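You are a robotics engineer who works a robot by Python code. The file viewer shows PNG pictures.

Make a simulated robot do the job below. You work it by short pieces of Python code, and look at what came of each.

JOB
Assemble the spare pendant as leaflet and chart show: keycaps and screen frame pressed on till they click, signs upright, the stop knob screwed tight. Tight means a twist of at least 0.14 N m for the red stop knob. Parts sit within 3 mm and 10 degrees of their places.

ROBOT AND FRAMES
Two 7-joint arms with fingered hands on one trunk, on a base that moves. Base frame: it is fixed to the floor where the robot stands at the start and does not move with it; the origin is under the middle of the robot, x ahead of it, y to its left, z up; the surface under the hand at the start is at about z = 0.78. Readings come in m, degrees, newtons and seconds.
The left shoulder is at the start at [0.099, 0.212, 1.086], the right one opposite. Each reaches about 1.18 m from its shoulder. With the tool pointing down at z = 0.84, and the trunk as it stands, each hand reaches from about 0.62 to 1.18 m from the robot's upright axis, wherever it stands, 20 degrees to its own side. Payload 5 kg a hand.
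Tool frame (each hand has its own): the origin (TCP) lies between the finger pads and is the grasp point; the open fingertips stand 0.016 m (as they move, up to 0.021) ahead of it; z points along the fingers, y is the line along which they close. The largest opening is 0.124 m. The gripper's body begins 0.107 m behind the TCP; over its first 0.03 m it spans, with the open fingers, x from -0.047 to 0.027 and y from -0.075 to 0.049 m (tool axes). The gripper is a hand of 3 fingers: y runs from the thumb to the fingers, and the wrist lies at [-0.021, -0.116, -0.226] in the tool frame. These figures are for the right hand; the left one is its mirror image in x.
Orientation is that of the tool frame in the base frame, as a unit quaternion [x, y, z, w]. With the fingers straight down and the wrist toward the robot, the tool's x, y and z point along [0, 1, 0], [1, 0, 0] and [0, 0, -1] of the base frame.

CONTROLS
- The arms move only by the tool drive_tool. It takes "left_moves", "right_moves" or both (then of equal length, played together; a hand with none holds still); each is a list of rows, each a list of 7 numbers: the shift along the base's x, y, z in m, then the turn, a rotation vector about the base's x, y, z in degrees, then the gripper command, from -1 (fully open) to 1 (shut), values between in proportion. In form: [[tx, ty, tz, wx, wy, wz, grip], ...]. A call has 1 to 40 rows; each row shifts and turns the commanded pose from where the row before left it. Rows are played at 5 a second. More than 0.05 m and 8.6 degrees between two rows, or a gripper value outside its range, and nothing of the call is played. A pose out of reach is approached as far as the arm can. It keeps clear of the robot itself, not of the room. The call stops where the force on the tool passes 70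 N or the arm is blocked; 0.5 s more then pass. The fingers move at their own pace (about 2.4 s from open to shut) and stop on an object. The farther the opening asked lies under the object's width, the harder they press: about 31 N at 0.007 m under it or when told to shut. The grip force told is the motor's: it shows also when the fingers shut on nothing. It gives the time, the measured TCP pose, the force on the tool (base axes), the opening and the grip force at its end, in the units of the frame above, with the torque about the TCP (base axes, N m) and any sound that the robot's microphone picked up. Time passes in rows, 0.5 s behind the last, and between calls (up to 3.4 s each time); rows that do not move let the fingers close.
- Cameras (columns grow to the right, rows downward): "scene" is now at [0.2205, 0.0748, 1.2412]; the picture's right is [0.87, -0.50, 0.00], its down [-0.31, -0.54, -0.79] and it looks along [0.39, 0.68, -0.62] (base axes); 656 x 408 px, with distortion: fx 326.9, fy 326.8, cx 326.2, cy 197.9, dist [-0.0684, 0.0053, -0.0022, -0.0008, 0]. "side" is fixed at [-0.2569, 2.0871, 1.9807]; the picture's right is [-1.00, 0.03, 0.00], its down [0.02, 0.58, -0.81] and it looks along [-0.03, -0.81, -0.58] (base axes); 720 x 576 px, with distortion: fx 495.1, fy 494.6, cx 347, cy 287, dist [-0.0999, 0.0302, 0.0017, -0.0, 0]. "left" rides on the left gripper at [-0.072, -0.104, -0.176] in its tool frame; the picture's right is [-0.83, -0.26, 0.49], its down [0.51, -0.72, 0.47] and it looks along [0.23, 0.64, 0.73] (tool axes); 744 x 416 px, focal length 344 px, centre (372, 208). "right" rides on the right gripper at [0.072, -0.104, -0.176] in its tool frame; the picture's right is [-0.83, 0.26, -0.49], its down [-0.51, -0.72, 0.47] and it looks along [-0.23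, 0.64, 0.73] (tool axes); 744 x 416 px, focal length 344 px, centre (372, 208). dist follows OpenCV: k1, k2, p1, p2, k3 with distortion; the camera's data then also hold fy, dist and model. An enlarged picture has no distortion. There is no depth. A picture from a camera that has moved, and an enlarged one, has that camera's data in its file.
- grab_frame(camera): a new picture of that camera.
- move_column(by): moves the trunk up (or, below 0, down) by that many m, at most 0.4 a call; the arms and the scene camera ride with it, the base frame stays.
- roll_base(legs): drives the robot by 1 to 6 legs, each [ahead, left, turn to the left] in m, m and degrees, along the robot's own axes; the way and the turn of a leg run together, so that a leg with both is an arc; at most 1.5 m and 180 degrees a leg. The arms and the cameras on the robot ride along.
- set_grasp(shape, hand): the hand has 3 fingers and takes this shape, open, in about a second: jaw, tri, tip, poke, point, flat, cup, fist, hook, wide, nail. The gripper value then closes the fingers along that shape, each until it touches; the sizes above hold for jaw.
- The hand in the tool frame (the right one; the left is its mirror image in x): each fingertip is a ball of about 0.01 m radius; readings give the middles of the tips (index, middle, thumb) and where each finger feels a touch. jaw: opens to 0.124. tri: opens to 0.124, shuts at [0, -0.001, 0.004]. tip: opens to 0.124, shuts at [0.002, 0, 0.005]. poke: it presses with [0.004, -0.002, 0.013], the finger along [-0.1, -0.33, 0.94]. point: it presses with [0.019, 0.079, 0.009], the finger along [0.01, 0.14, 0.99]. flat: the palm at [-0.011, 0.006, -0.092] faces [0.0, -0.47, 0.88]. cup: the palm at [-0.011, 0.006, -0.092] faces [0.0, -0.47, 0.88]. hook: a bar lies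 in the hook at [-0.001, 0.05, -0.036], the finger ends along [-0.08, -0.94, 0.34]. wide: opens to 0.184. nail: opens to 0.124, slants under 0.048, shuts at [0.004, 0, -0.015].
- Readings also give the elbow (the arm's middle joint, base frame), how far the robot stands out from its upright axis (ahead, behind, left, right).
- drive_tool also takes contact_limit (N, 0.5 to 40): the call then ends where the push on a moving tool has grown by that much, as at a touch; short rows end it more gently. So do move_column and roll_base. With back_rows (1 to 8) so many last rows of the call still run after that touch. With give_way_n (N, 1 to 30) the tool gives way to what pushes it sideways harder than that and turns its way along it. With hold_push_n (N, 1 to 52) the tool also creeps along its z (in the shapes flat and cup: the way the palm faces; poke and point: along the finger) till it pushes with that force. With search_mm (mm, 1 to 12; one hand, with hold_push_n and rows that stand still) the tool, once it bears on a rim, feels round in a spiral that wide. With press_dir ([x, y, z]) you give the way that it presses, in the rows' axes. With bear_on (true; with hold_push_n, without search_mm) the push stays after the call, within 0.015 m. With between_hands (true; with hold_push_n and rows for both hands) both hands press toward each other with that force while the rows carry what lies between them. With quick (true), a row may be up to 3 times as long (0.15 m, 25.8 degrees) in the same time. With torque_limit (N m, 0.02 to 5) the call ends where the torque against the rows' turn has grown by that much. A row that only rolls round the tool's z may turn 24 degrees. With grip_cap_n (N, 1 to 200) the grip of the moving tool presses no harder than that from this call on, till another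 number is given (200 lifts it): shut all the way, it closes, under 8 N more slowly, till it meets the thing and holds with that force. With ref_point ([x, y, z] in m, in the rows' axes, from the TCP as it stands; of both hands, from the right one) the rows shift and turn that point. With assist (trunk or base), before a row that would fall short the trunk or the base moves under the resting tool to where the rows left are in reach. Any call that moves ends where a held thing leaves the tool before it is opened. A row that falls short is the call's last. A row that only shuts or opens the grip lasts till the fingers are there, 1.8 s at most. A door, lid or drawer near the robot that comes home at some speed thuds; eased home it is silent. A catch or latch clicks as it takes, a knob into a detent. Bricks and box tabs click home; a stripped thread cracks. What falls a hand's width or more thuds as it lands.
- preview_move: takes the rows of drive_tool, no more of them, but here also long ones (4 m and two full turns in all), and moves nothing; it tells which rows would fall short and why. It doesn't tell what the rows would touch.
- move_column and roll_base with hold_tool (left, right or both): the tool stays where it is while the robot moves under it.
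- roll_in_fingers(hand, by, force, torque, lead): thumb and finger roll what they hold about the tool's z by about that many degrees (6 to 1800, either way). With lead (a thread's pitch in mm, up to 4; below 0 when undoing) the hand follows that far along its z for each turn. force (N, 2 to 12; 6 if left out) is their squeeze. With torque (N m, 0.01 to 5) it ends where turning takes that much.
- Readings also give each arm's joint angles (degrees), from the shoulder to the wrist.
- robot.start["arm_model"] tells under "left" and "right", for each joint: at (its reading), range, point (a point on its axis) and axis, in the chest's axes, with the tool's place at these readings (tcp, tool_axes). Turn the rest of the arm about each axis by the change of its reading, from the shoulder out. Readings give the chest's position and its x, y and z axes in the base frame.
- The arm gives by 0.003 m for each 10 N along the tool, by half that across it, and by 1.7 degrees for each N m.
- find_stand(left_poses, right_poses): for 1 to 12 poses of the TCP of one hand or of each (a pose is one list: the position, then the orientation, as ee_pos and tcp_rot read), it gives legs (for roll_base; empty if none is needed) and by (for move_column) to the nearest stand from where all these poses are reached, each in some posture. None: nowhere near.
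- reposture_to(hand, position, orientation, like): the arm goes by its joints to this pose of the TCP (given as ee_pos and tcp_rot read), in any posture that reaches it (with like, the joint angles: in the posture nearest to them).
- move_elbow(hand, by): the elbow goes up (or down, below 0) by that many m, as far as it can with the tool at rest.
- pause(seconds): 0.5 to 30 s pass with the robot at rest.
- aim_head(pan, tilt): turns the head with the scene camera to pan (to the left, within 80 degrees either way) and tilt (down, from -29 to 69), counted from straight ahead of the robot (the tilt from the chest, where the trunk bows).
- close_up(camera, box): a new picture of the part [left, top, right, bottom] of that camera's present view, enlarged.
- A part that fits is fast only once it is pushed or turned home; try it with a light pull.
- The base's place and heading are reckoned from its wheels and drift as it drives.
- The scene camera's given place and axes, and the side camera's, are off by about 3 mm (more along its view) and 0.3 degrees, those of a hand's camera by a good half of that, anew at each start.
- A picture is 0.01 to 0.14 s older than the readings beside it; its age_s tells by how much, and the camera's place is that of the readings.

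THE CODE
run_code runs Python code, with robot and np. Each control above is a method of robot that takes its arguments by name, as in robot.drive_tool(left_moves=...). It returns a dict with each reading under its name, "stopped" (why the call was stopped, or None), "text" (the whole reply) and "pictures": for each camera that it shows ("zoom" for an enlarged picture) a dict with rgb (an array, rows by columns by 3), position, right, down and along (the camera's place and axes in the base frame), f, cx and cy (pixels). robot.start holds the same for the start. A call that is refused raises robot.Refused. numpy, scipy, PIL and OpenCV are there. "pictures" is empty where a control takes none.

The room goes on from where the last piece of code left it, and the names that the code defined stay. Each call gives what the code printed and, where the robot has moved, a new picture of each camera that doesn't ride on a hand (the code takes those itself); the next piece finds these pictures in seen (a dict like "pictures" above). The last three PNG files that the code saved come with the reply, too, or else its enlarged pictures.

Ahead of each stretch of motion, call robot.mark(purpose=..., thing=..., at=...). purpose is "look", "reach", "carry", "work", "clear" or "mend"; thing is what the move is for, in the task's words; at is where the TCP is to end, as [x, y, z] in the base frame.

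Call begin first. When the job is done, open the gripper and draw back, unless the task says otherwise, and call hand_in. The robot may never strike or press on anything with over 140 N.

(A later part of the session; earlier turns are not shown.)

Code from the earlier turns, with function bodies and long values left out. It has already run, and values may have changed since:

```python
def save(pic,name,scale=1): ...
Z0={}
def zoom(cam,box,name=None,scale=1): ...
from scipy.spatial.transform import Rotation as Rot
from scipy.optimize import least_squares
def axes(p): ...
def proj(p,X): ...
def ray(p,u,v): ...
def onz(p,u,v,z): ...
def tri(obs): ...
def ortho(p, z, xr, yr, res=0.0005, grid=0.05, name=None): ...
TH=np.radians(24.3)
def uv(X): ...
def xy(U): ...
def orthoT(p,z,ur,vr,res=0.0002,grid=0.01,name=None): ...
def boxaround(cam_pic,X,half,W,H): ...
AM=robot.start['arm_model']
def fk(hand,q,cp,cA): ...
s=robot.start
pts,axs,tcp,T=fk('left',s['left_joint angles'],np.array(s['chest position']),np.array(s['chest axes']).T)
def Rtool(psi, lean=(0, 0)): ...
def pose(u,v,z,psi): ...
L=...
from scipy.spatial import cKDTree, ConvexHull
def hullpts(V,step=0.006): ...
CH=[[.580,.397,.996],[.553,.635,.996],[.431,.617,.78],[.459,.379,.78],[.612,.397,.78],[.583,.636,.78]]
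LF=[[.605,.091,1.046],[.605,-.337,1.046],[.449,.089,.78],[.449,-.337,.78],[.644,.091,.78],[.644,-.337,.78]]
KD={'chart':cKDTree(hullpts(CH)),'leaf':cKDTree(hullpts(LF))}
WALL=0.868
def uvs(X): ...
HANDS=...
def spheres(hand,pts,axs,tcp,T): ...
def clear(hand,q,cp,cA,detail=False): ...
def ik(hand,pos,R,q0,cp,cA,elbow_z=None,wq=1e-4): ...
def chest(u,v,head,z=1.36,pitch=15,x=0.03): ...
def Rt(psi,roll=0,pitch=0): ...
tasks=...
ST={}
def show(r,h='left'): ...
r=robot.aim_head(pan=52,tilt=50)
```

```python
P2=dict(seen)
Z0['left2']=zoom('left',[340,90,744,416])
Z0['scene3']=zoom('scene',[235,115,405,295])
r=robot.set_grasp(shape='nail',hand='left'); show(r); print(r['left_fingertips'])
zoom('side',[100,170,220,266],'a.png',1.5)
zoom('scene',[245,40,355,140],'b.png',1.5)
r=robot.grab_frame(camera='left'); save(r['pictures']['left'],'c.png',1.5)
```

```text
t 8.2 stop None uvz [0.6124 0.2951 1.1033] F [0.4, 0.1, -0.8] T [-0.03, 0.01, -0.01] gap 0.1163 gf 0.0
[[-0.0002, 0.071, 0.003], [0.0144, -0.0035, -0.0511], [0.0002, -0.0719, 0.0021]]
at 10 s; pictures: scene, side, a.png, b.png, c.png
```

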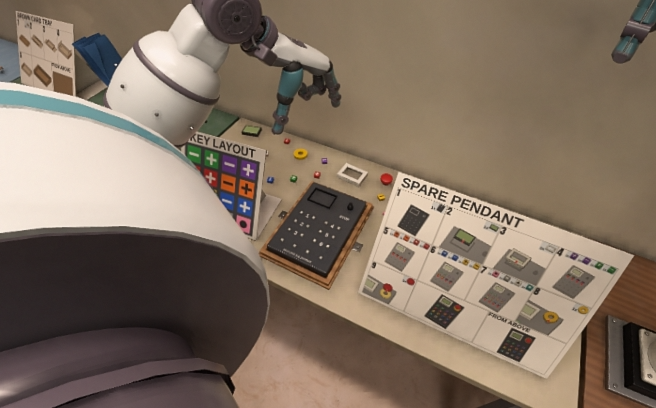

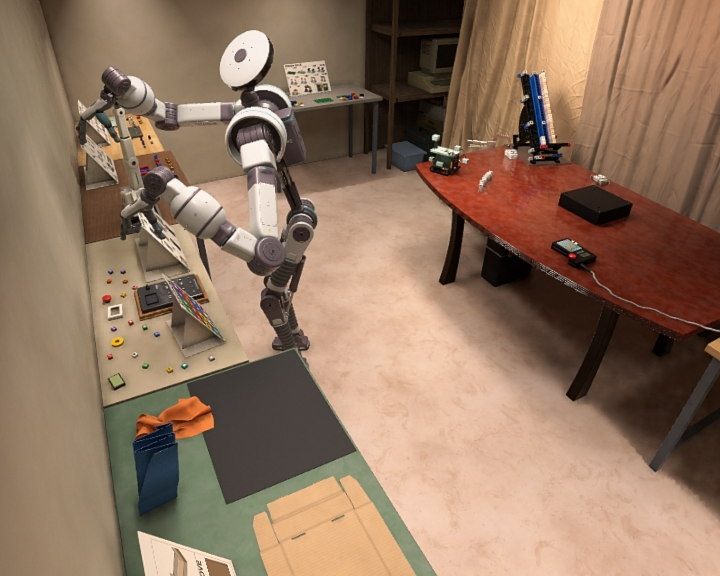

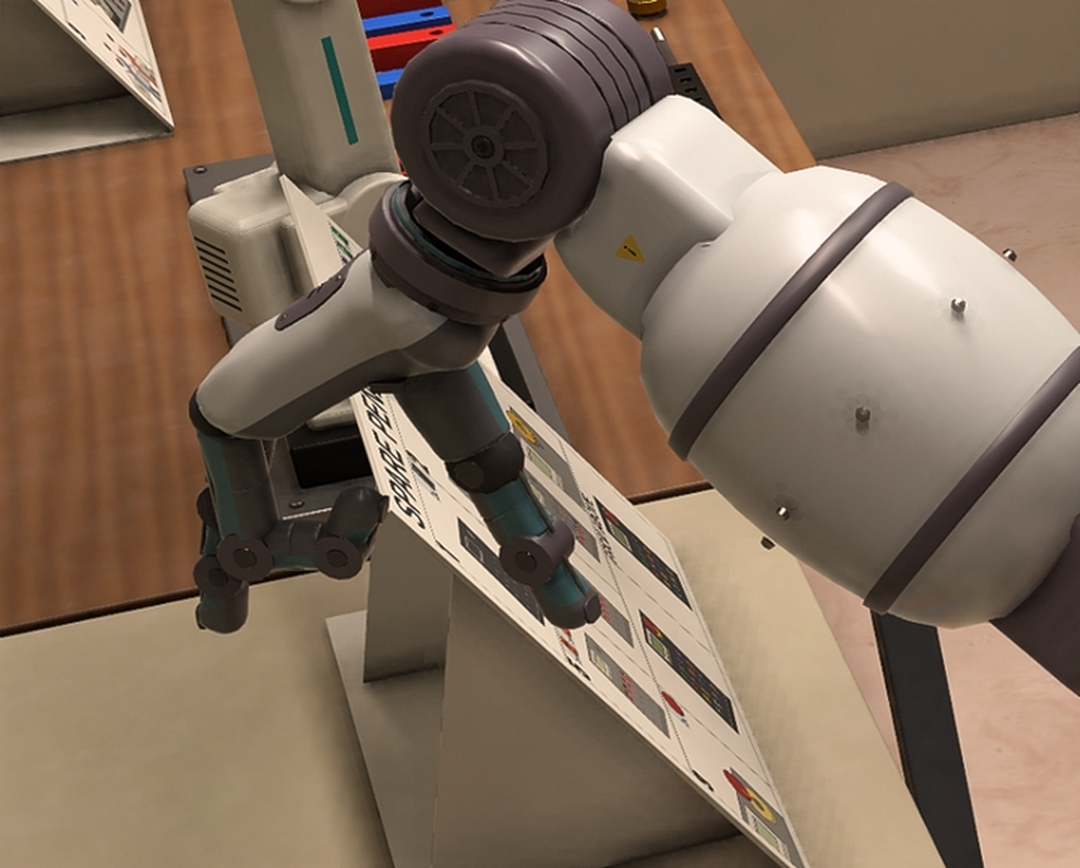

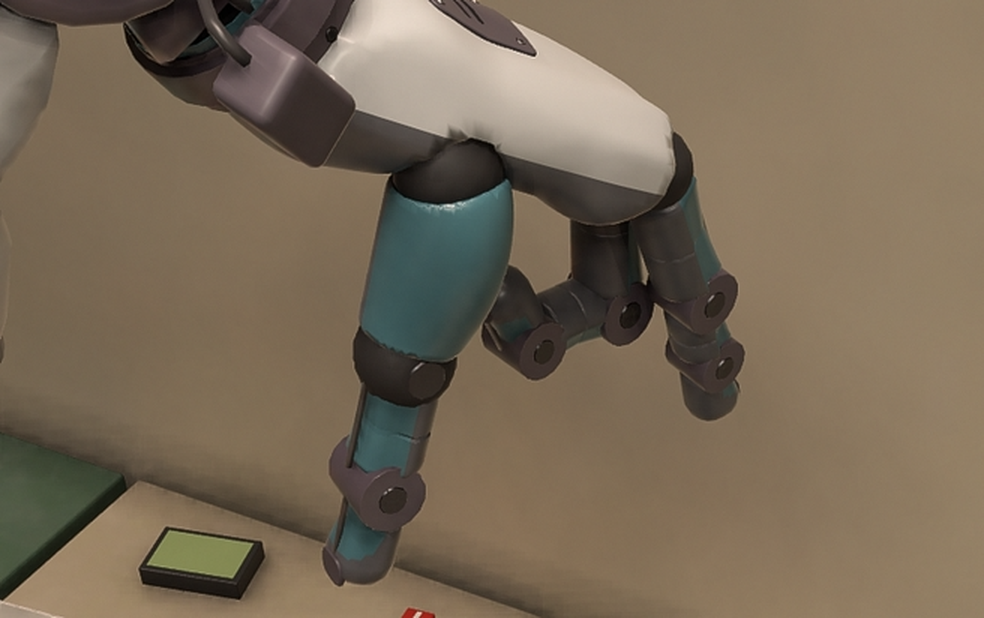

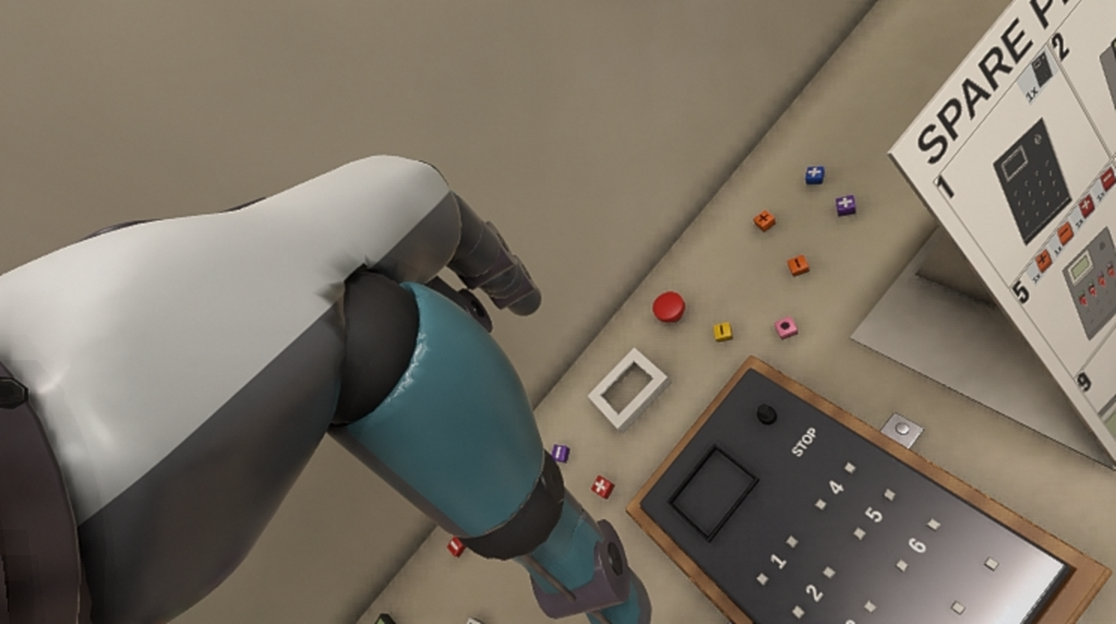

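```python
HANDS=[([0.021,-0.08,-0.178],0.046),([0.012,-0.04,-0.145],0.036),([0.006,0.0,-0.115],0.033),([0.006,0.025,-0.09],0.03),([0.022,0.048,-0.04],0.015),([-0.008,0.05,-0.045],0.015),([0.018,0.018,-0.035],0.014),([0,-0.04,-0.10],0.024),([0,-0.045,-0.055],0.018),([-0.072,-0.104,-0.176],0.022)]
WR=np.array([0.0213,-0.1158,-0.2254]); HAX=np.array([0,0.602,0.799])
L1,L2=0.480,0.443
def swivel(sh,el,wr):
    n=(wr-sh)/np.linalg.norm(wr-sh); dn=np.array([0,0,-1.]); dn=dn-n*(dn@n); dn/=np.linalg.norm(dn); lf=np.cross(n,dn)
    return np.degrees(np.arctan2((el-sh)@lf,(el-sh)@dn))
def geo(sh,pos,R,phi):
    wr=pos+R@WR; d=np.linalg.norm(wr-sh); n=(wr-sh)/d
    if d>L1+L2-0.005: return None
    a=(L1**2-L2**2+d*d)/(2*d); h=np.sqrt(L1**2-a*a)
    dn=np.array([0,0,-1.]); dn=dn-n*(dn@n); dn/=np.linalg.norm(dn); lf=np.cross(n,dn)
    el=sh+a*n+h*(np.cos(np.radians(phi))*dn+np.sin(np.radians(phi))*lf)
    f=(el-wr)/L2; a6=np.cross(f,R@HAX); a6/=np.linalg.norm(a6)+1e-9
    pts=np.array([sh,sh,sh,el,el,wr,wr]); axs=np.array([a6]*7)
    C,Rr,N=spheres('left',pts,axs,pos,R); U=uvs(C)
    D={k:t.query(U)[0]-Rr for k,t in KD.items()}; D['wall']=WALL-U[:,0]-Rr
    return {k:(round(float(v.min()),3),N[int(v.argmin())]) for k,v in D.items()},d,el
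def cur():
    pts,axs,tcp,T=fk('left',ST['left_joint angles'],np.array(ST['chest position']),ST['chest axes']); return pts,axs,tcp,T
pts=cur()[0]; SH=pts[1]; print(uvs(SH),swivel(pts[1],pts[3],pts[5]))
PARTS={'screen':(.817,.655,15,180),'frame':(.791,.257,-4,180),'purple+':(.731,-.037,38,90),'purple-':(.800,.362,30,180),'green+':(.689,.405,5,90),'green-':(.717,.621,52,180),
'orange+':(.796,.012,-13,90),'orange-':(.730,.046,56,180),'red+':(.736,.350,8,90),'red-':(.827,.519,93,180),'blue+':(.783,-.061,22,90),'blue-':(.653,.467,98,180),'yellow+':(.643,.676,15,90),'yellow-':(.747,.148,47,180),
'pink':(.697,.111,-33,90),'grey':(.499,.682,6,90),'tri':(.745,.547,113,360),'teal':(.593,.679,25,90)}
LAY=[['green-','green+','purple-','purple+'],['red-','red+','orange-','orange+'],['yellow-','yellow+','blue-','blue+'],['teal','tri','grey','pink']]
STEM={LAY[i][j]:(u,v) for i,u in enumerate((.568,.538,.508,.473)) for j,v in enumerate((.304,.268,.232,.196))}
STEM['screen']=STEM['frame']=(.637,.28)
def wrap(a): return (a+180)%360-180
def mincl(sh,u,v,z,psi,roll,phi):
    g=geo(sh,xy([u,v,z]),Rt(psi,roll),phi)
    if g is None: return -1,None
    return min(x[0] for x in g[0].values()),g
def options(n,sh,phi,top=3):
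    u,v,al,sym=PARTS[n]; res=[]
    for k in range(4):
        pp=wrap(al+90*k)
        if abs(pp)>135: continue
        for pq in (0,-90,90):
            if abs(wrap(pq-90*k))%sym>1: continue
            for roll in (0,12,-12,22,-22):
                a,g=mincl(sh,u,v,.795,pp,roll,phi); b,g2=mincl(sh,*STEM[n],.835,pq,roll,phi)
                res.append((min(a,b,0.035)-abs(roll)*0.0004-abs(pq)*0.00005,pp,pq,roll,a,b,round(g[1],2) if g else 0))
    res.sort(reverse=True); return [x[1:] for x in res[:top]]
for d in [(0,0),(0.0,0.12),(0.05,0.15)]:
    sh=SH+xy([d[0],d[1],0]); print('shift',d)
    for n in PARTS: print('  ',n.ljust(8),options(n,sh,135))
```

```text
)), (-94, 90, 12, 0.036, 0.025, np.float64(0.76)), (86, 90, -12, 0.029, 0.024, np.float64(0.68))]
   purple+  [(-52, 0, -22, 0.03, 0.09, np.float64(0.71)), (128, 0, -12, 0.024, 0.092, np.float64(0.79)), (-52, -90, -22, 0.03, 0.041, np.float64(0.71))]
   purple-  [(-60, -90, 22, 0.022, 0.046, np.float64(0.7)), (-60, -90, 12, 0.018, 0.026, np.float64(0.73)), (30, 0, 0, 0.006, 0.103, np.float64(0.67))]
   green+   [(95, 0, 0, 0.049, 0.084, np.float64(0.65)), (95, 0, 12, 0.041, 0.096, np.float64(0.7)), (-85, 0, -12, 0.053, 0.055, np.float64(0.79))]
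   green-   [(-128, 0, 12, 0.035, 0.067, np.float64(0.91)), (52, 0, 22, 0.042, 0.073, np.float64(0.73)), (52, 0, 12, 0.031, 0.067, np.float64(0.72))]
   orange+  [(-103, 0, 22, 0.05, 0.036, np.float64(0.72)), (-103, -90, 22, 0.05, 0.041, np.float64(0.72)), (-103, 0, 12, 0.018, 0.055, np.float64(0.75))]
   orange-  [(-124, 0, 12, 0.037, 0.091, np.float64(0.73)), (-124, 0, 22, 0.03, 0.071, np.float64(0.7)), (56, 0, 22, 0.023, 0.071, np.float64(0.73))]
   red+     [(-82, 0, 0, 0.049, 0.086, np.float64(0.76)), (-82, 90, 0, 0.049, 0.038, np.float64(0.76)), (98, 0, -12, 0.062, 0.062, np.float64(0.66))]
   red-     [(-87, 0, 22, 0.018, 0.07, np.float64(0.85)), (-87, 0, 12, 0.009, 0.063, np.float64(0.88)), (93, 0, -22, 0.013, 0.007, np.float64(0.74))]
   blue+    [(-68, 0, 0, 0.032, 0.082, np.float64(0.73)), (-68, -90, 0, 0.032, 0.042, np.float64(0.73)), (-68, 0, -12, 0.013, 0.092, np.float64(0.77))]
   blue-    [(98, 0, 22, 0.036, 0.076, np.float64(0.72)), (-82, 0, -22, 0.043, 0.082, np.float64(0.82)), (98, 0, 12, 0.028, 0.096, np.float64(0.68))]
   yellow+  [(-75, 0, 0, 0.056, 0.086, np.float64(0.86)), (-75, 90, 0, 0.056, 0.051, np.float64(0.86)), (105, 0, 12, 0.046, 0.095, np.float64(0.77))]
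   yellow-  [(-133, 0, 22, 0.033, 0.066, np.float64(0.74)), (-43, -90, 12, 0.028, 0.025, np.float64(0.62)), (-43, 90, 0, 0.053, 0.018, np.float64(0.65))]
   pink     [(-33, 0, -22, 0.053, 0.101, np.float64(0.64)), (-33, 0, -12, 0.027, 0.093, np.float64(0.62)), (-33, 90, -22, 0.053, 0.062, np.float64(0.64))]
   grey     [(6, 0, -12, 0.041, 0.107, np.float64(0.7)), (6, 0, 0, 0.027, 0.118, np.float64(0.66)), (6, 0, -22, 0.049, 0.092, np.float64(0.73))]
   tri      [(113, 0, -12, 0.029, 0.073, np.float64(0.73)), (113, 0, -22, 0.031, 0.058, np.float64(0.71)), (23, -90, 22, 0.018, 0.074, np.float64(0.69))]
   teal     [(115, 0, 22, 0.039, 0.063, np.float64(0.79)), (115, 0, 12, 0.031, 0.055, np.float64(0.75)), (115, -90, 22, 0.039, 0.05, np.float64(0.79))]
shift (0.0, 0.12)
   screen   [(-75, 90, 22, 0.018, 0.048, np.float64(0.82)), (-75, 90, 12, 0.011, 0.026, np.float64(0.85)), (-75, -90, 12, 0.011, 0.005, np.float64(0.85))]
   frame    [(-94, 90, 22, 0.058, 0.048, np.float64(0.7)), (-94, 90, 12, 0.038, 0.026, np.float64(0.73)), (-4, 0, 0, 0.013, 0.054, np.float64(0.64))]
   purple+  [(-52, 0, -22, 0.03, 0.09, np.float64(0.73)), (-52, -90, -22, 0.03, 0.041, np.float64(0.73)), (128, 0, -12, 0.017, 0.092, np.float64(0.85))]
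   purple-  [(-60, -90, 22, 0.022, 0.042, np.float64(0.67)), (-60, -90, 12, 0.018, 0.017, np.float64(0.7)), (30, 0, 0, 0.006, 0.103, np.float64(0.65))]
   green+   [(95, 0, 0, 0.049, 0.084, np.float64(0.64)), (95, 0, 12, 0.041, 0.096, np.float64(0.69)), (-85, 0, -12, 0.053, 0.055, np.float64(0.75))]
   green-   [(-128, 0, 12, 0.039, 0.067, np.float64(0.84)), (52, 0, 22, 0.052, 0.073, np.float64(0.69)), (-128, 0, 22, 0.068, 0.073, np.float64(0.84))]
   orange+  [(-103, 0, 22, 0.052, 0.036, np.float64(0.74)), (-103, -90, 22, 0.052, 0.041, np.float64(0.74)), (-103, 0, 12, 0.021, 0.055, np.float64(0.77))]
   orange-  [(-124, 0, 12, 0.037, 0.091, np.float64(0.74)), (-124, 0, 22, 0.03, 0.071, np.float64(0.71)), (56, 0, 22, 0.018, 0.071, np.float64(0.78))]
   red+     [(-82, 0, 0, 0.049, 0.086, np.float64(0.72)), (-82, 90, 0, 0.049, 0.036, np.float64(0.72)), (98, 0, -12, 0.062, 0.062, np.float64(0.66))]
   red-     [(-87, 0, 22, 0.018, 0.07, np.float64(0.79)), (-87, 0, 12, 0.01, 0.063, np.float64(0.82)), (93, 0, -22, 0.013, 0.007, np.float64(0.71))]
   blue+    [(-68, 0, 0, 0.032, 0.082, np.float64(0.76)), (-68, -90, 0, 0.032, 0.042, np.float64(0.76)), (-68, 0, -12, 0.016, 0.092, np.float64(0.79))]
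   blue-    [(98, 0, 22, 0.036, 0.076, np.float64(0.7)), (-82, 0, -22, 0.052, 0.082, np.float64(0.77)), (98, 0, 12, 0.028, 0.096, np.float64(0.66))]
   yellow+  [(-75, 0, 0, 0.056, 0.086, np.float64(0.78)), (-75, 90, 0, 0.056, 0.051, np.float64(0.78)), (105, 0, 12, 0.057, 0.095, np.float64(0.72))]
   yellow-  [(-133, 0, 22, 0.035, 0.066, np.float64(0.74)), (-43, -90, 12, 0.028, 0.025, np.float64(0.62)), (-43, 90, 0, 0.053, 0.018, np.float64(0.65))]
   pink     [(-33, 0, -22, 0.053, 0.101, np.float64(0.64)), (-33, 0, -12, 0.027, 0.093, np.float64(0.62)), (-33, 90, -22, 0.053, 0.062, np.float64(0.64))]
   grey     [(6, 0, -12, 0.041, 0.107, np.float64(0.61)), (6, 0, 0, 0.027, 0.118, np.float64(0.57)), (6, 0, -22, 0.049, 0.092, np.float64(0.64))]
   tri      [(113, 0, -22, 0.041, 0.058, np.float64(0.68)), (113, 0, -12, 0.029, 0.073, np.float64(0.7)), (23, -90, 22, 0.018, 0.074, np.float64(0.65))]
   teal     [(115, 0, 22, 0.039, 0.063, np.float64(0.73)), (115, 0, 12, 0.031, 0.055, np.float64(0.7)), (115, -90, 22, 0.039, 0.05, np.float64(0.73))]
shift (0.05, 0.15)
   screen   [(-75, 90, 22, 0.018, 0.049, np.float64(0.77)), (-75, 90, 12, 0.011, 0.029, np.float64(0.8)), (-75, -90, 12, 0.011, 0.004, np.float64(0.8))]
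   frame    [(-94, 90, 22, 0.058, 0.049, np.float64(0.66)), (-94, 90, 12, 0.038, 0.029, np.float64(0.69)), (86, -90, -22, 0.027, 0.043, np.float64(0.64))]
   purple+  [(-52, 0, -22, 0.03, 0.084, np.float64(0.7)), (128, 0, -12, 0.024, 0.092, np.float64(0.83)), (-52, -90, -22, 0.03, 0.041, np.float64(0.7))]
   purple-  [(-60, -90, 22, 0.022, 0.044, np.float64(0.62)), (-60, -90, 12, 0.018, 0.022, np.float64(0.65)), (30, 0, 0, 0.006, 0.103, np.float64(0.61))]
   green+   [(95, 0, 0, 0.049, 0.084, np.float64(0.6)), (95, 0, 12, 0.041, 0.096, np.float64(0.64)), (-85, 0, -12, 0.053, 0.055, np.float64(0.69))]
   green-   [(-128, 0, 12, 0.04, 0.067, np.float64(0.79)), (52, 0, 22, 0.054, 0.073, np.float64(0.64)), (-128, 0, 22, 0.068, 0.073, np.float64(0.78))]
   orange+  [(-103, 0, 22, 0.047, 0.036, np.float64(0.7)), (-103, -90, 22, 0.047, 0.041, np.float64(0.7)), (-103, 0, 12, 0.021, 0.055, np.float64(0.73))]
   orange-  [(-124, 0, 12, 0.037, 0.091, np.float64(0.71)), (56, 0, 22, 0.03, 0.071, np.float64(0.76)), (-124, 0, 22, 0.03, 0.071, np.float64(0.68))]
   red+     [(-82, 0, 0, 0.049, 0.086, np.float64(0.67)), (98, 0, -12, 0.062, 0.062, np.float64(0.62)), (8, 0, 12, 0.034, 0.099, np.float64(0.56))]
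   red-     [(-87, 0, 22, 0.018, 0.07, np.float64(0.74)), (-87, 0, 12, 0.01, 0.063, np.float64(0.77)), (93, 0, -22, 0.013, 0.007, np.float64(0.66))]
   blue+    [(-68, 0, 0, 0.032, 0.082, np.float64(0.73)), (-68, -90, 0, 0.032, 0.042, np.float64(0.73)), (-68, 0, -12, 0.016, 0.092, np.float64(0.76))]
   blue-    [(98, 0, 22, 0.036, 0.076, np.float64(0.65)), (-82, 0, -22, 0.052, 0.082, np.float64(0.72)), (98, 0, 12, 0.028, 0.096, np.float64(0.62))]
   yellow+  [(-75, 0, 0, 0.056, 0.086, np.float64(0.73)), (-75, 90, 0, 0.056, 0.051, np.float64(0.73)), (105, 0, 12, 0.062, 0.095, np.float64(0.67))]
   yellow-  [(-133, 0, 22, 0.035, 0.066, np.float64(0.7)), (47, 0, 22, 0.03, 0.066, np.float64(0.71)), (-43, -90, 12, 0.028, 0.025, np.float64(0.59))]
   pink     [(-33, 0, -22, 0.053, 0.101, np.float64(0.6)), (-33, 0, -12, 0.027, 0.093, np.float64(0.58)), (-33, 90, -22, 0.053, 0.062, np.float64(0.6))]
   grey     [(6, 0, -12, 0.041, 0.107, np.float64(0.57)), (6, 0, 0, 0.027, 0.118, np.float64(0.53)), (6, 0, -22, 0.049, 0.092, np.float64(0.6))]
   tri      [(113, 0, -22, 0.04, 0.058, np.float64(0.63)), (113, 0, -12, 0.029, 0.073, np.float64(0.66)), (23, -90, 22, 0.018, 0.074, np.float64(0.61))]
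   teal     [(115, 0, 22, 0.039, 0.063, np.float64(0.68)), (115, 0, 12, 0.031, 0.055, np.float64(0.65)), (115, -90, 22, 0.039, 0.05, np.float64(0.68))]
at 10 s; pictures: none, as the robot has not moved
```

```python
robot.mark(purpose='reach',thing='screen',at=[0.37,0.66,1.103])
r=robot.roll_base(legs=[[-0.06,0.14,0]]); show(r); print(r['robot x, y, heading'],r['chest position'])
pts=cur()[0]; SH=pts[1]; print(uvs(SH),swivel(pts[1],pts[3],pts[5]))
for phi in (90,105,120,135,150):
    print(phi,[ (n,mincl(SH,*PARTS[n][:2],.795,pp,ro,phi)[0]) for n,pp,ro in [('screen',-75,22),('frame',-94,15),('purple+',-52,-22),('purple-',-60,22),('green+',95,0),('green-',52,15),('red-',-87,22),('blue-',98,15),('blue+',-68,0)]], mincl(SH,.637,.28,.835,-90,22,phi)[0])
Z0['left3']=zoom('left',[340,90,744,416],'a.png',1.5)
```

```text
t 12.2 stop None uvz [0.614  0.443  1.1049] F [-0.1, -0.5, 1.2] T [0.06, 0.03, 0.02] gap 0.1163 gf 0.1
[-0.0589, 0.1382, -0.2] [-0.0453, 0.1368, 1.3453]
[0.1202 0.3281 1.3402] 44.693829671376605
90 [('screen', 0.018), ('frame', 0.02), ('purple+', 0.03), ('purple-', -0.01), ('green+', -0.002), ('green-', -0.01), ('red-', 0.009), ('blue-', -0.001), ('blue+', 0.032)] -0.006
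105 [('screen', 0.018), ('frame', 0.048), ('purple+', 0.03), ('purple-', 0.013), ('green+', 0.023), ('green-', 0.012), ('red-', 0.018), ('blue-', 0.029), ('blue+', 0.032)] -0.006
120 [('screen', 0.018), ('frame', 0.051), ('purple+', 0.03), ('purple-', 0.022), ('green+', 0.046), ('green-', 0.034), ('red-', 0.018), ('blue-', 0.03), ('blue+', 0.032)] -0.006
135 [('screen', 0.018), ('frame', 0.049), ('purple+', 0.03), ('purple-', 0.022), ('green+', 0.049), ('green-', 0.037), ('red-', 0.018), ('blue-', 0.03), ('blue+', 0.032)] -0.006
150 [('screen', 0.018), ('frame', 0.04), ('purple+', 0.03), ('purple-', 0.022), ('green+', 0.049), ('green-', 0.036), ('red-', 0.018), ('blue-', 0.03), ('blue+', 0.032)] -0.006
at 13 s; pictures: scene, side, a.png
```

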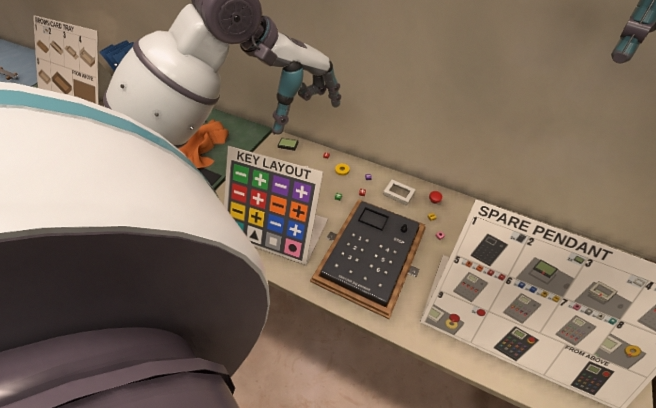

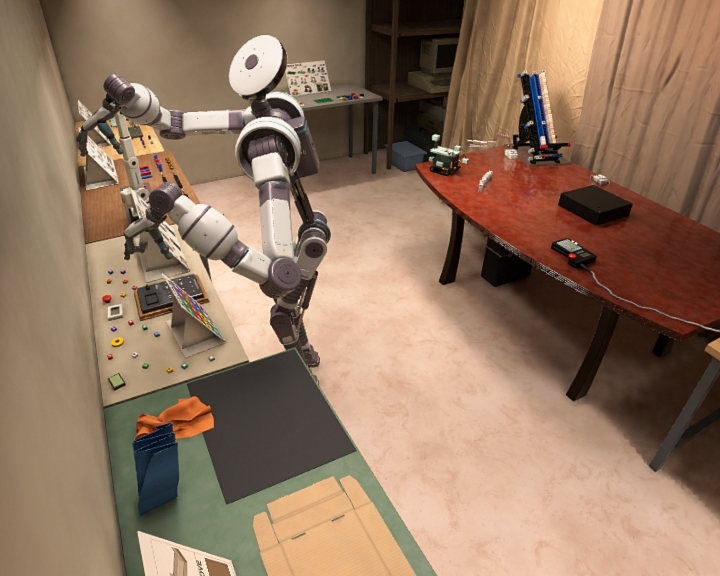

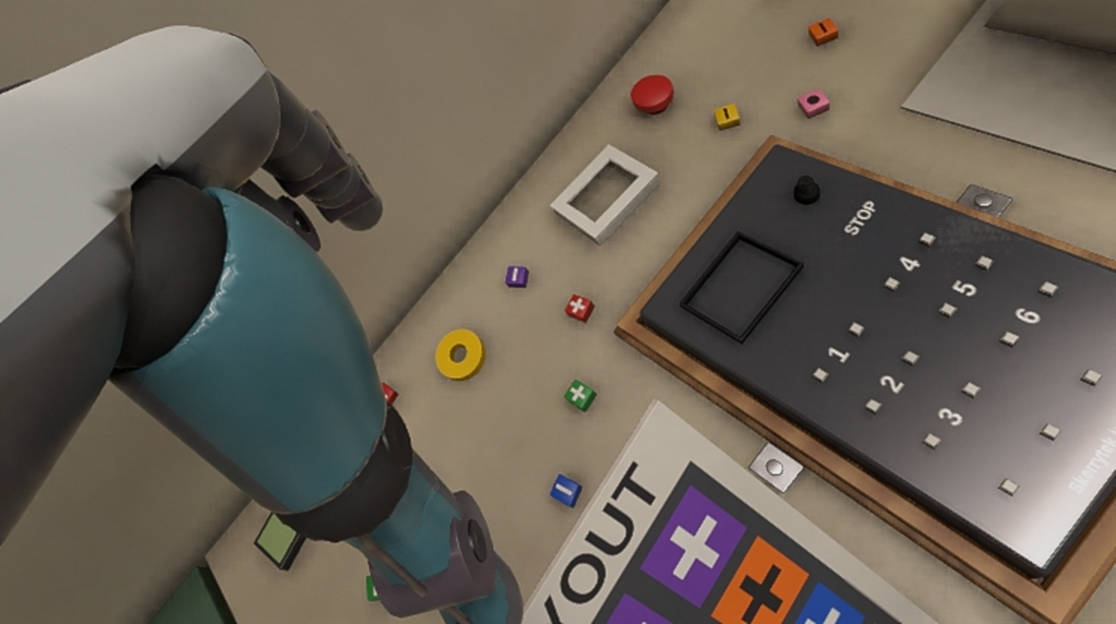

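```python
Z0['left3_pend']=zoom('left',[540,140,744,400])
Z0['scene4']=zoom('scene',[270,130,460,320])
RG=np.array(AM['left']['range'],float)
def CPA(): return np.array(ST['chest position']),ST['chest axes']
def ikphi(pos,R,phi,q0):
    cp,cA=CPA()
    def f(q):
        pts,axs,tcp,T=fk('left',q,cp,cA)
        return np.array(list((tcp-pos)*100)+list(Rot.from_matrix(T@R.T).as_rotvec()*30)+[wrap(swivel(pts[1],pts[3],pts[5])-phi)*0.02])
    r_=least_squares(f,np.array(q0,float),max_nfev=40)
    return r_.x,float(np.abs(r_.fun).max())
for nm,(u,v,z,ro) in dict(pocket=(.637,.28,.835,22),greenp=(.689,.405,.795,0),bluem=(.653,.467,.795,15),tri=(.745,.547,.795,-15)).items():
  for phi in (120,150):
    q=np.array([30,70,-30,95,100,-40,-70.]); print(nm,phi)
    for psi in (-90,-45,0,30,60,90,113):
        q,e=ikphi(xy([u,v,z]),Rt(psi,ro),phi,q); print('   ',psi,np.round(q).astype(int),round(e,3))
```

```text
pocket 120
    -90 [ 118   78 -145  117   46  -10   -6] 0.0
    -45 [ 112   71 -142  126    6  -51   71] 0.0
    0 [ 110   56 -138  122   31  -82  106] 0.0
    30 [ 109   49 -135  115   54  -90  124] 0.0
    60 [ 108   47 -132  105   75  -93  140] 0.0
    90 [ 107   47 -130   96   94  -93  154] 0.0
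    113 [ 106   49 -129   91  107  -91  166] 0.0
pocket 150
    -90 [ 136   54 -180  117  -64  -19  120] 0.0
    -45 [ 130   47 -174  126   -5  -50  107] 0.0
    0 [ 126   33 -166  122   37  -66  129] 0.0
    30 [ 125   28 -163  115   66  -67  138] 0.0
    60 [ 124   27 -161  105   92  -69  143] 0.0
    90 [ 123   29 -161   96  114  -71  149] 0.0
    113 [ 122   32 -161   91  129  -72  156] 0.0
greenp 120
    -90 [  96   79 -121   91  139  -38  -91] 0.0
    -45 [  99   85 -126  105   65  -13   15] 0.0
    0 [ 104   81 -133  114   18  -45  100] 0.0
    30 [ 104   74 -134  114   28  -66  125] 0.0
    60 [ 105   66 -133  110   46  -79  147] 0.0
    90 [ 104   61 -130  102   67  -85  165] 0.0
    113 [ 103   59 -128   95   82  -87  177] 0.0
greenp 150
    -90 [ 129   61 -174   91  191  -31 -129] 0.0
    -45 [ 136   63 -182  105  296  -12 -198] 0.0
    0 [ 132   58 -178  114  365  -40 -222] 0.0
    30 [ 128   52 -173  114  389  -54 -208] 0.0
    60 [ 125   45 -169  110  416  -59 -196] 0.0
    90 [ 123   42 -165  102  443  -62 -189] 0.0
    113 [ 121   41 -164   95  462  -64 -184] 0.0
bluem 120
    -90 [ -44   88   18  101  135  -25 -103] 0.0
    -45 [-124   88   93  113  191   21 -126] 0.067
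    0 [ 100   84 -131  118  196   59  -88] 0.0
    30 [ 103   75 -133  115  213   76  -66] 0.0
    60 [ 104   69 -131  108  234   85  -48] 0.0
    90 [ 103   66 -128   98  255   89  -32] 0.0
    113 [ 101   65 -126   92  269   90  -21] 0.0
bluem 150
    -90 [ -36  110  -11  101  211  -22 -165] 0.0
    -45 [ -34  111  -13  113  329  -25 -245] 0.0
    0 [ -47  120    0  118  372  -53 -237] 0.0
    30 [ -52  127    6  115  399  -61 -224] 0.0
    60 [ -54  132   10  108  427  -63 -215] 0.0
    90 [ -56  133   13   98  453  -66 -209] 0.0
    113 [ -58  132   14   92  470  -68 -204] 0.0
tri 120
    -90 [  79   71 -101   56  145  -72  -99] 0.0
    -45 [ 55  84 -78  75 150 -37 -67] 0.0
    0 [ -32   87    7   95  229   13 -114] 0.0
    30 [  3  88 -30 103 200  38 -60] 0.0
    60 [ 272   97 -300  105  208   61  -35] 0.0
    90 [ 278  105 -305  100  227   77  -15] 0.0
    113 [ 278  111 -304   92  243   84   -2] 0.0
tri 150
    -90 [ 106   63 -153   56  177  -67 -113] 0.0
    -45 [ 125   71 -172   75  199  -35  -99] 0.0
    0 [ 143   72 -190   95  128   14    8] 0.0
    30 [ 140   69 -187  103  183   33  -18] 0.0
    60 [ 132   62 -178  105  211   49   -9] 0.0
    90 [ 126   55 -171  100  239   58    0] 0.0
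    113 [ 122   52 -167   92  261   63    5] 0.0
at 15 s; pictures: 041_zoom.png, 042_zoom.png
```

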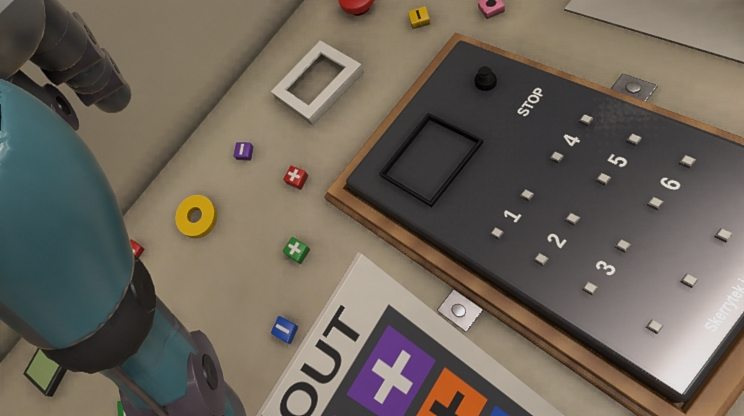

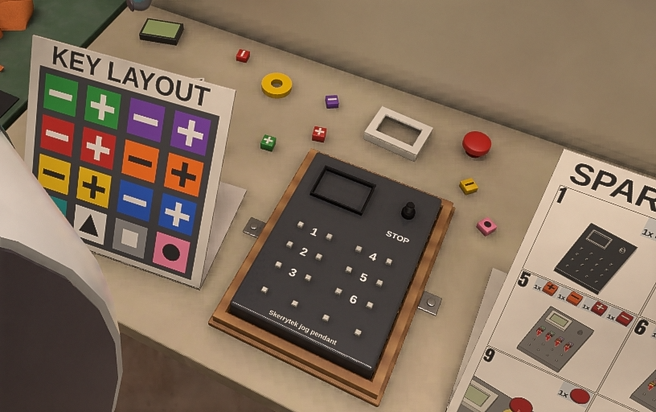

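```python
def chest_for(shuv,head):
    cp,cA=chest(0,0,head,z=1.3453,pitch=15.4,x=0.0136)
    sh=fk('left',AM['left']['at'],cp,cA)[0][1]; d=xy([shuv[0],shuv[1],0])-sh*[1,1,0]
    return cp+d,cA,d
def ikphi(pos,R,phi,q0,cpa=None):
    cp,cA=cpa or CPA()
    def f(q):
        pts,axs,tcp,T=fk('left',q,cp,cA)
        return np.array(list((tcp-pos)*100)+list(Rot.from_matrix(T@R.T).as_rotvec()*30)+[wrap(swivel(pts[1],pts[3],pts[5])-phi)*0.02])
    r_=least_squares(f,np.array(q0,float),max_nfev=40)
    return r_.x,float(np.abs(r_.fun).max())
TK={'screen':(.817,.655,.795,-75,22),'pocket90':(.637,.28,.835,90,22),'frame':(.791,.257,.795,-94,15),'purple+':(.731,-.037,.795,-52,-22),'purple-':(.8,.362,.795,-60,22),'green+':(.689,.405,.795,-85,-12),'green-':(.717,.621,.795,52,15),
'orange+':(.796,.012,.795,-103,22),'orange-':(.73,.046,.795,-124,12),'red+':(.736,.35,.795,-82,0),'red-':(.827,.519,.795,-87,22),'blue-':(.653,.467,.795,-82,-22),'tri':(.745,.547,.795,113,-15),'grey':(.499,.682,.795,6,-12),'k11':(.568,.304,.835,0,0),'k14':(.568,.196,.835,0,0),'k34':(.508,.196,.835,0,0),'k42':(.473,.268,.835,-90,0),'k14b':(.568,.196,.835,-90,0)}
for head in (0,15):
    cp,cA,d=chest_for((0.11,0.33),head); print('head',head,'base',d,uvs(d))
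    for n,(u,v,z,psi,ro) in TK.items():
        o=[]
        for phi in (100,125):
            q,e=ikphi(xy([u,v,z]),Rt(psi,ro),phi,[70,50,-80,90,70,-55,psi*1.0+50],(cp,cA))
            o.append('%s e%.2f %s'%(np.round(q).astype(int),e,[x[0] for x in clear('left',q,cp,cA,True).values()]))
        print('  ',n.ljust(9),*o,sep=' | ')
```

```text
head 0 base [0.0216 0.1396 0.    ] [0.0771 0.1183 0.    ]
   | screen    | [  71   62  -80   65  129  -42 -108] e0.00 [0.069, 0.522, 0.018] | [  97   59 -124   65  165  -35 -127] e0.00 [0.092, 0.522, 0.018]
   | pocket90  | [  93   29 -109   94   81 -109  153] e0.00 [0.062, 0.049, 0.076] | [ 109   20 -133   94   97  -90  153] e0.00 [0.062, 0.049, 0.076]
   | frame     | [  86   43 -101   85  111  -34  -77] e0.00 [0.042, 0.161, 0.047] | [ 105   36 -133   85  152  -21 -102] e0.00 [0.077, 0.161, 0.051]
   | purple+   | [  89   20 -109   80   99  -24    5] e0.00 [0.081, 0.03, 0.058] | [ 103   12 -133   80  151   -9  -29] e0.00 [0.142, 0.03, 0.061]
   | purple-   | [ 82  54 -99  96  50 -25  -4] e0.00 [0.006, 0.253, 0.024] | [ 107   46 -135   96   18  -13   47] e0.00 [0.022, 0.253, 0.024]
   | green+    | [ 80  54 -94  82 122 -58 -72] e0.00 [0.021, 0.256, 0.07] | [ 104   48 -131   82  150  -46  -88] e0.00 [0.053, 0.256, 0.069]
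   | green-    | [ 78  60 -93  95  36 -82  97] e0.00 [0.004, 0.358, 0.09] | [ 107   53 -136   95   48  -70  111] e0.00 [0.037, 0.362, 0.09]
   | orange+   | [  90   22 -108   80  101  -25  -64] e0.00 [0.083, 0.063, 0.041] | [ 104   14 -132   80  151  -11  -96] e0.00 [0.144, 0.063, 0.053]
   | orange-   | [  90   23 -107   79  121  -45  -92] e0.00 [0.084, 0.037, 0.033] | [ 104   15 -132   79  155  -34 -111] e0.00 [0.145, 0.037, 0.04]
   | red+      | [ 83  52 -97  86 115 -43 -67] e0.00 [0.029, 0.216, 0.071] | [ 106   45 -133   86  148  -30  -87] e0.00 [0.049, 0.216, 0.076]
   | red-      | [  77   57  -88   72  127  -41 -106] e0.00 [0.029, 0.397, 0.018] | [ 101   53 -128   72  164  -32 -127] e0.00 [0.069, 0.397, 0.018]
   | blue-     | [ 76  57 -89  77 125 -68 -72] e0.00 [0.006, 0.315, 0.078] | [ 100   52 -129   77  150  -58  -85] e0.00 [0.051, 0.315, 0.072]
   | tri       | [  83   49 -100   91   50  -96  169] e0.00 [0.013, 0.269, 0.038] | [ 105   42 -134   91   67  -80  178] e0.00 [0.056, 0.271, 0.038]
   | grey      | [ 141  114 -156  110   63  -27   21] e0.00 [0.041, 0.544, 0.304] | [  92   97 -123  110   31  -10   68] e0.00 [0.041, 0.544, 0.304]
   | k11       | [  84   59 -111  132   15  -69   95] e0.00 [0.051, 0.154, 0.235] | [ 113   45 -146  132   13  -63  120] e0.00 [0.051, 0.154, 0.235]
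   | k14       | [  91   42 -118  130   18  -78  108] e0.00 [0.081, 0.079, 0.235] | [ 112   28 -142  130   21  -70  131] e0.00 [0.116, 0.079, 0.235]
   | k34       | [  91   41 -123  136   14  -84  113] e0.00 [0.106, 0.082, 0.295] | [ 110   25 -145  136   18  -77  137] e0.00 [0.129, 0.082, 0.236]
   | k42       | [  80   65 -103  127   81  -36  -36] e0.00 [0.037, 0.116, 0.304] | [ 115   53 -146  127   84  -13  -28] e0.00 [0.037, 0.116, 0.303]
   | k14b      | [  90   51 -108  115   88  -34  -34] e0.00 [0.038, 0.041, 0.209] | [ 114   40 -140  115  107  -13  -40] e0.00 [0.046, 0.041, 0.211]
head 15 base [0.0731 0.1614 0.    ] [0.133 0.117 0.   ]
   | screen    | [  82   49  -93   65  129  -42 -108] e0.00 [0.069, 0.522, 0.018] | [ 100   44 -127   65  165  -35 -127] e0.00 [0.092, 0.522, 0.018]
   | pocket90  | [  94   14 -112   94   81 -109  153] e0.00 [0.062, 0.049, 0.076] | [ 109    5 -132   94   97  -90  153] e0.00 [0.062, 0.049, 0.076]
   | frame     | [  90   29 -107   85  111  -34  -77] e0.00 [0.042, 0.161, 0.047] | [ 105   21 -133   85  152  -21 -102] e0.00 [0.077, 0.161, 0.051]
   | purple+   | [  90    6 -113   80   99  -24    5] e0.00 [0.081, 0.03, 0.058] | [ 103   -3 -133   80  151   -9  -29] e0.00 [0.142, 0.03, 0.061]
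   | purple-   | [  88   40 -106   96   50  -25   -4] e0.00 [0.006, 0.253, 0.024] | [ 106   31 -135   96   18  -13   47] e0.00 [0.022, 0.253, 0.024]
   | green+    | [  87   40 -102   82  122  -58  -72] e0.00 [0.021, 0.256, 0.07] | [ 104   33 -132   82  150  -46  -88] e0.00 [0.053, 0.256, 0.069]
   | green-    | [  86   47 -103   95   36  -82   97] e0.00 [0.004, 0.358, 0.09] | [ 107   38 -135   95   48  -70  111] e0.00 [0.037, 0.362, 0.09]
   | orange+   | [  91    7 -112   80  101  -25  -64] e0.00 [0.083, 0.063, 0.041] | [ 104   -1 -133   80  151  -11  -96] e0.00 [0.144, 0.063, 0.053]
   | orange-   | [  91    8 -111   79  121  -45  -92] e0.00 [0.084, 0.037, 0.033] | [ 104    0 -132   79  155  -34 -111] e0.00 [0.145, 0.037, 0.04]
   | red+      | [  88   38 -104   86  115  -43  -67] e0.00 [0.029, 0.216, 0.071] | [ 106   30 -133   86  148  -30  -87] e0.00 [0.049, 0.216, 0.076]
   | red-      | [  85   43  -98   72  127  -41 -106] e0.00 [0.029, 0.397, 0.018] | [ 102   38 -130   72  164  -32 -127] e0.00 [0.069, 0.397, 0.018]
   | blue-     | [ 84  43 -99  77 125 -68 -72] e0.00 [0.006, 0.315, 0.078] | [ 102   37 -131   77  150  -58  -85] e0.00 [0.051, 0.315, 0.072]
   | tri       | [  88   35 -107   91   50  -96  169] e0.00 [0.013, 0.269, 0.038] | [ 105   27 -134   91   67  -80  178] e0.00 [0.056, 0.271, 0.038]
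   | grey      | [ -4  76 -13 110  63 -27  21] e0.00 [0.041, 0.544, 0.304] | [-62  98  31 110  31 -10  68] e0.00 [0.041, 0.544, 0.304]
   | k11       | [  90   45 -118  132   15  -69   95] e0.00 [0.051, 0.154, 0.235] | [ 111   30 -143  132   13  -63  120] e0.00 [0.051, 0.154, 0.235]
   | k14       | [  94   27 -122  130   18  -78  108] e0.00 [0.081, 0.079, 0.235] | [ 111   13 -141  130   21  -70  131] e0.00 [0.116, 0.079, 0.235]
   | k34       | [  93   26 -127  136   14  -84  113] e0.00 [0.106, 0.082, 0.295] | [ 110   10 -144  136   18  -77  137] e0.00 [0.129, 0.082, 0.236]
   | k42       | [  89   51 -113  127   81  -36  -36] e0.00 [0.037, 0.116, 0.304] | [ 113   38 -143  127   84  -13  -28] e0.00 [0.037, 0.116, 0.303]
   | k14b      | [  93   36 -113  115   88  -34  -34] e0.00 [0.038, 0.041, 0.209] | [ 112   25 -137  115  107  -13  -40] e0.00 [0.046, 0.041, 0.211]
at 15 s; pictures: none, as the robot has not moved
```

```python
robot.mark(purpose='reach',thing='screen',at=[float(x) for x in xy([0.52,0.64,1.103])])
r=robot.roll_base(legs=[[0.078,-0.015,24.5]],hold_tool='right'); show(r); print(r['text'])
pts=cur()[0]; SH=pts[1]; print(uvs(SH),swivel(pts[1],pts[3],pts[5]),uvs(r['right_ee_pos']))
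```

```text
t 19.0 stop None uvz [0.5134 0.6388 1.1032] F [-0.7, 1.2, 0.9] T [0.01, 0.0, 0.01] gap 0.1163 gf 0.1
time_s: 19.0
left_ee_pos: [0.205, 0.7935, 1.1032]
left_tcp_rot: [0.545, 0.839, 0.0, 0.0]
left_contact_force: [-0.7, 1.2, 0.9]
left_wrist_torque: [0.01, 0.0, 0.01]
left_finger_gap: 0.1163
left_finger_force: 0.1
left_shape: nail
left_fingertips: [[-0.0002, 0.071, 0.003], [0.0126, -0.0042, -0.0573], [0.0002, -0.0719, 0.0021]]
left_joint angles: [0.4, 48.4, 43.5, 132.5, 61.7, -95.2, 9.8]
left_elbow: [-0.2356, 0.67, 1.044]
right_ee_pos: [0.6227, 0.2633, 1.3395]
right_tcp_rot: [0.709, 0.705, 0.002, -0.001]
right_contact_force: [-0.3, 0.4, 0.0]
right_wrist_torque: [0.01, 0.0, 0.02]
right_finger_gap: 0.1237
right_finger_force: 0.1
right_shape: jaw
right_fingertips: [[0.0092, 0.0712, 0.0038], [-0.0162, 0.0721, 0.0051], [0.0003, -0.0722, 0.0025]]
right_joint angles: [113.7, 43.0, -69.1, 121.4, 70.3, -115.2, 92.0]
right_elbow: [0.5956, -0.1654, 1.4072]
trunk travel left (down, up): [-0.525, 0.038]
robot x, y, heading: [0.0182, 0.1425, 23.9]
stands out: [0.687, 0.26, 0.675, 0.6]
chest position: [0.033, 0.1469, 1.3474]
chest axes: [[0.8811, 0.3927, -0.2636], [-0.4071, 0.9134, 0.0001], [0.2408, 0.1072, 0.9646]]
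head pan, tilt: [52.0, 50.1]
[0.1108 0.3319 1.3421] 44.55185337555576 [ 0.6759 -0.0163  1.3395]
at 19 s; pictures: scene, side
```

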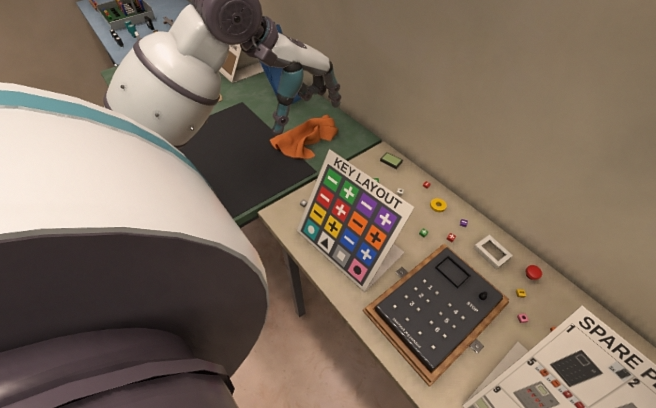

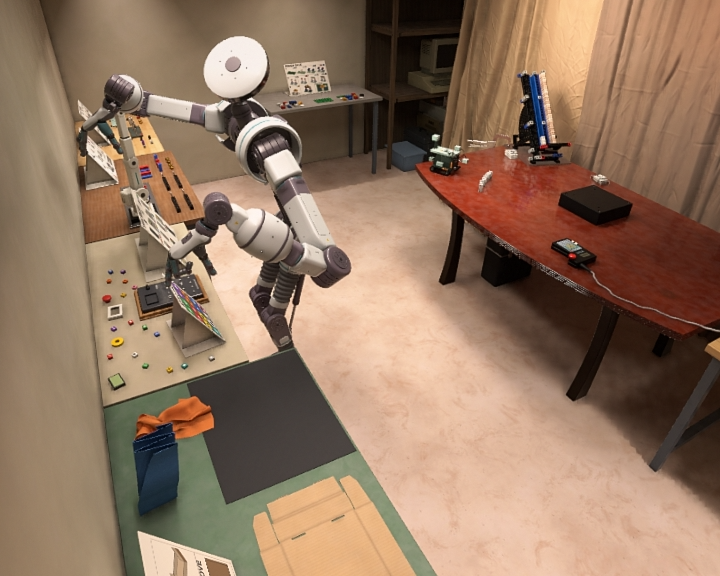

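```python
r=robot.aim_head(pan=22,tilt=53); show(r)
Z0['scene5']=zoom('scene',[230,130,430,330])
q0=np.array(ST['left_joint angles'])
for (u,v,z) in [(0.78,0.655,0.93),(0.77,0.655,0.98)]:
    q1,e=ikphi(xy([u,v,z]),Rt(-75,20),115,[85,60,-110,75,140,-35,-110]); print(q1,e)
    for t in np.linspace(0,1,11):
        q=q0+(q1-q0)*t; pts,axs,tcp,T=fk('left',q,*CPA())
        print('  ',round(t,1),uvs(tcp),uvs(pts[3]),clear('left',q,*CPA(),True))
orthoT(Z0['scene5'],0.8215,[0.42,0.72],[0.13,0.38],res=0.0003,grid=0.02,name='c.png')
```

```text
t 22.4 stop None uvz [0.5128 0.6389 1.1035] F [0.6, 0.3, 0.3] T [-0.01, -0.02, -0.02] gap 0.1163 gf 0.1
[ 114.4792   70.4066 -127.4563   81.3051  143.8321  -38.6092 -104.2915] 1.4338530363033897e-11
   0.0 [0.514  0.6395 1.1049] [0.0608 0.707  1.047 ] {'chart': (0.133, 'hand'), 'leaf': (0.537, 'hand'), 'wall': (0.289, 'hand')}
   0.1 [0.5773 0.5555 1.0882] [0.1268 0.7123 1.0501] {'chart': (0.119, 'hand'), 'leaf': (0.435, 'hand'), 'wall': (0.223, 'hand')}
   0.2 [0.6211 0.4771 1.077 ] [0.1866 0.7167 1.0658] {'chart': (0.116, 'hand'), 'leaf': (0.348, 'hand'), 'wall': (0.182, 'hand')}
   0.3 [0.65   0.4128 1.0651] [0.2379 0.721  1.0919] {'chart': (0.111, 'hand'), 'leaf': (0.281, 'hand'), 'wall': (0.16, 'hand')}
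   0.4 [0.6701 0.3685 1.049 ] [0.2791 0.7256 1.1257] {'chart': (0.109, 'hand'), 'leaf': (0.237, 'hand'), 'wall': (0.147, 'hand')}
   0.5 [0.6877 0.3484 1.028 ] [0.3092 0.731  1.1647] {'chart': (0.108, 'hand'), 'leaf': (0.218, 'hand'), 'wall': (0.123, 'wrist')}
   0.6 [0.7072 0.3549 1.0035] [0.3279 0.7374 1.2062] {'chart': (0.114, 'hand'), 'leaf': (0.227, 'hand'), 'wall': (0.1, 'wrist')}
   0.7 [0.7299 0.3895 0.9783] [0.3355 0.745  1.2477] {'chart': (0.127, 'fore'), 'leaf': (0.264, 'hand'), 'wall': (0.088, 'wrist')}
   0.8 [0.7536 0.4523 0.9558] [0.3327 0.7536 1.2869] {'chart': (0.115, 'hand'), 'leaf': (0.327, 'hand'), 'wall': (0.079, 'hand')}
   0.9 [0.7729 0.5421 0.9391] [0.3206 0.7628 1.3218] {'chart': (0.105, 'hand'), 'leaf': (0.413, 'hand'), 'wall': (0.061, 'hand')}
   1.0 [0.78  0.655 0.93 ] [0.3008 0.7723 1.3507] {'chart': (0.116, 'hand'), 'leaf': (0.517, 'hand'), 'wall': (0.054, 'hand')}
[ 127.7286   71.6431 -137.9187   85.278   143.4904  -39.866  -101.18  ] 1.6653345369377348e-14
   0.0 [0.514  0.6395 1.1049] [0.0608 0.707  1.047 ] {'chart': (0.133, 'hand'), 'leaf': (0.537, 'hand'), 'wall': (0.289, 'hand')}
   0.1 [0.5807 0.5482 1.0939] [0.1338 0.7125 1.0508] {'chart': (0.125, 'hand'), 'leaf': (0.428, 'hand'), 'wall': (0.22, 'hand')}
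   0.2 [0.6249 0.464  1.0891] [0.1994 0.7171 1.0702] {'chart': (0.128, 'hand'), 'leaf': (0.337, 'hand'), 'wall': (0.179, 'hand')}
   0.3 [0.6519 0.3967 1.0827] [0.2543 0.7216 1.1019] {'chart': (0.128, 'hand'), 'leaf': (0.269, 'hand'), 'wall': (0.16, 'hand')}
   0.4 [0.6696 0.3526 1.0711] [0.2966 0.7266 1.1425] {'chart': (0.127, 'hand'), 'leaf': (0.225, 'hand'), 'wall': (0.15, 'hand')}
   0.5 [0.6853 0.3354 1.0541] [0.3251 0.7326 1.1884] {'chart': (0.127, 'hand'), 'leaf': (0.207, 'hand'), 'wall': (0.122, 'wrist')}
   0.6 [0.7036 0.3466 1.034 ] [0.3398 0.7398 1.236 ] {'chart': (0.129, 'hand'), 'leaf': (0.218, 'hand'), 'wall': (0.1, 'wrist')}
   0.7 [0.7255 0.3861 1.0143] [0.3413 0.7483 1.282 ] {'chart': (0.139, 'hand'), 'leaf': (0.258, 'hand'), 'wall': (0.089, 'wrist')}
   0.8 [0.7482 0.4529 0.998 ] [0.3309 0.7577 1.3236] {'chart': (0.149, 'hand'), 'leaf': (0.326, 'hand'), 'wall': (0.086, 'hand')}
   0.9 [0.7656 0.5442 0.9868] [0.3106 0.7677 1.3582] {'chart': (0.141, 'hand'), 'leaf': (0.413, 'hand'), 'wall': (0.069, 'hand')}
   1.0 [0.77  0.655 0.98 ] [0.283  0.7777 1.384 ] {'chart': (0.144, 'hand'), 'leaf': (0.516, 'hand'), 'wall': (0.064, 'hand')}
at 23 s; pictures: scene, side, c.png
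```

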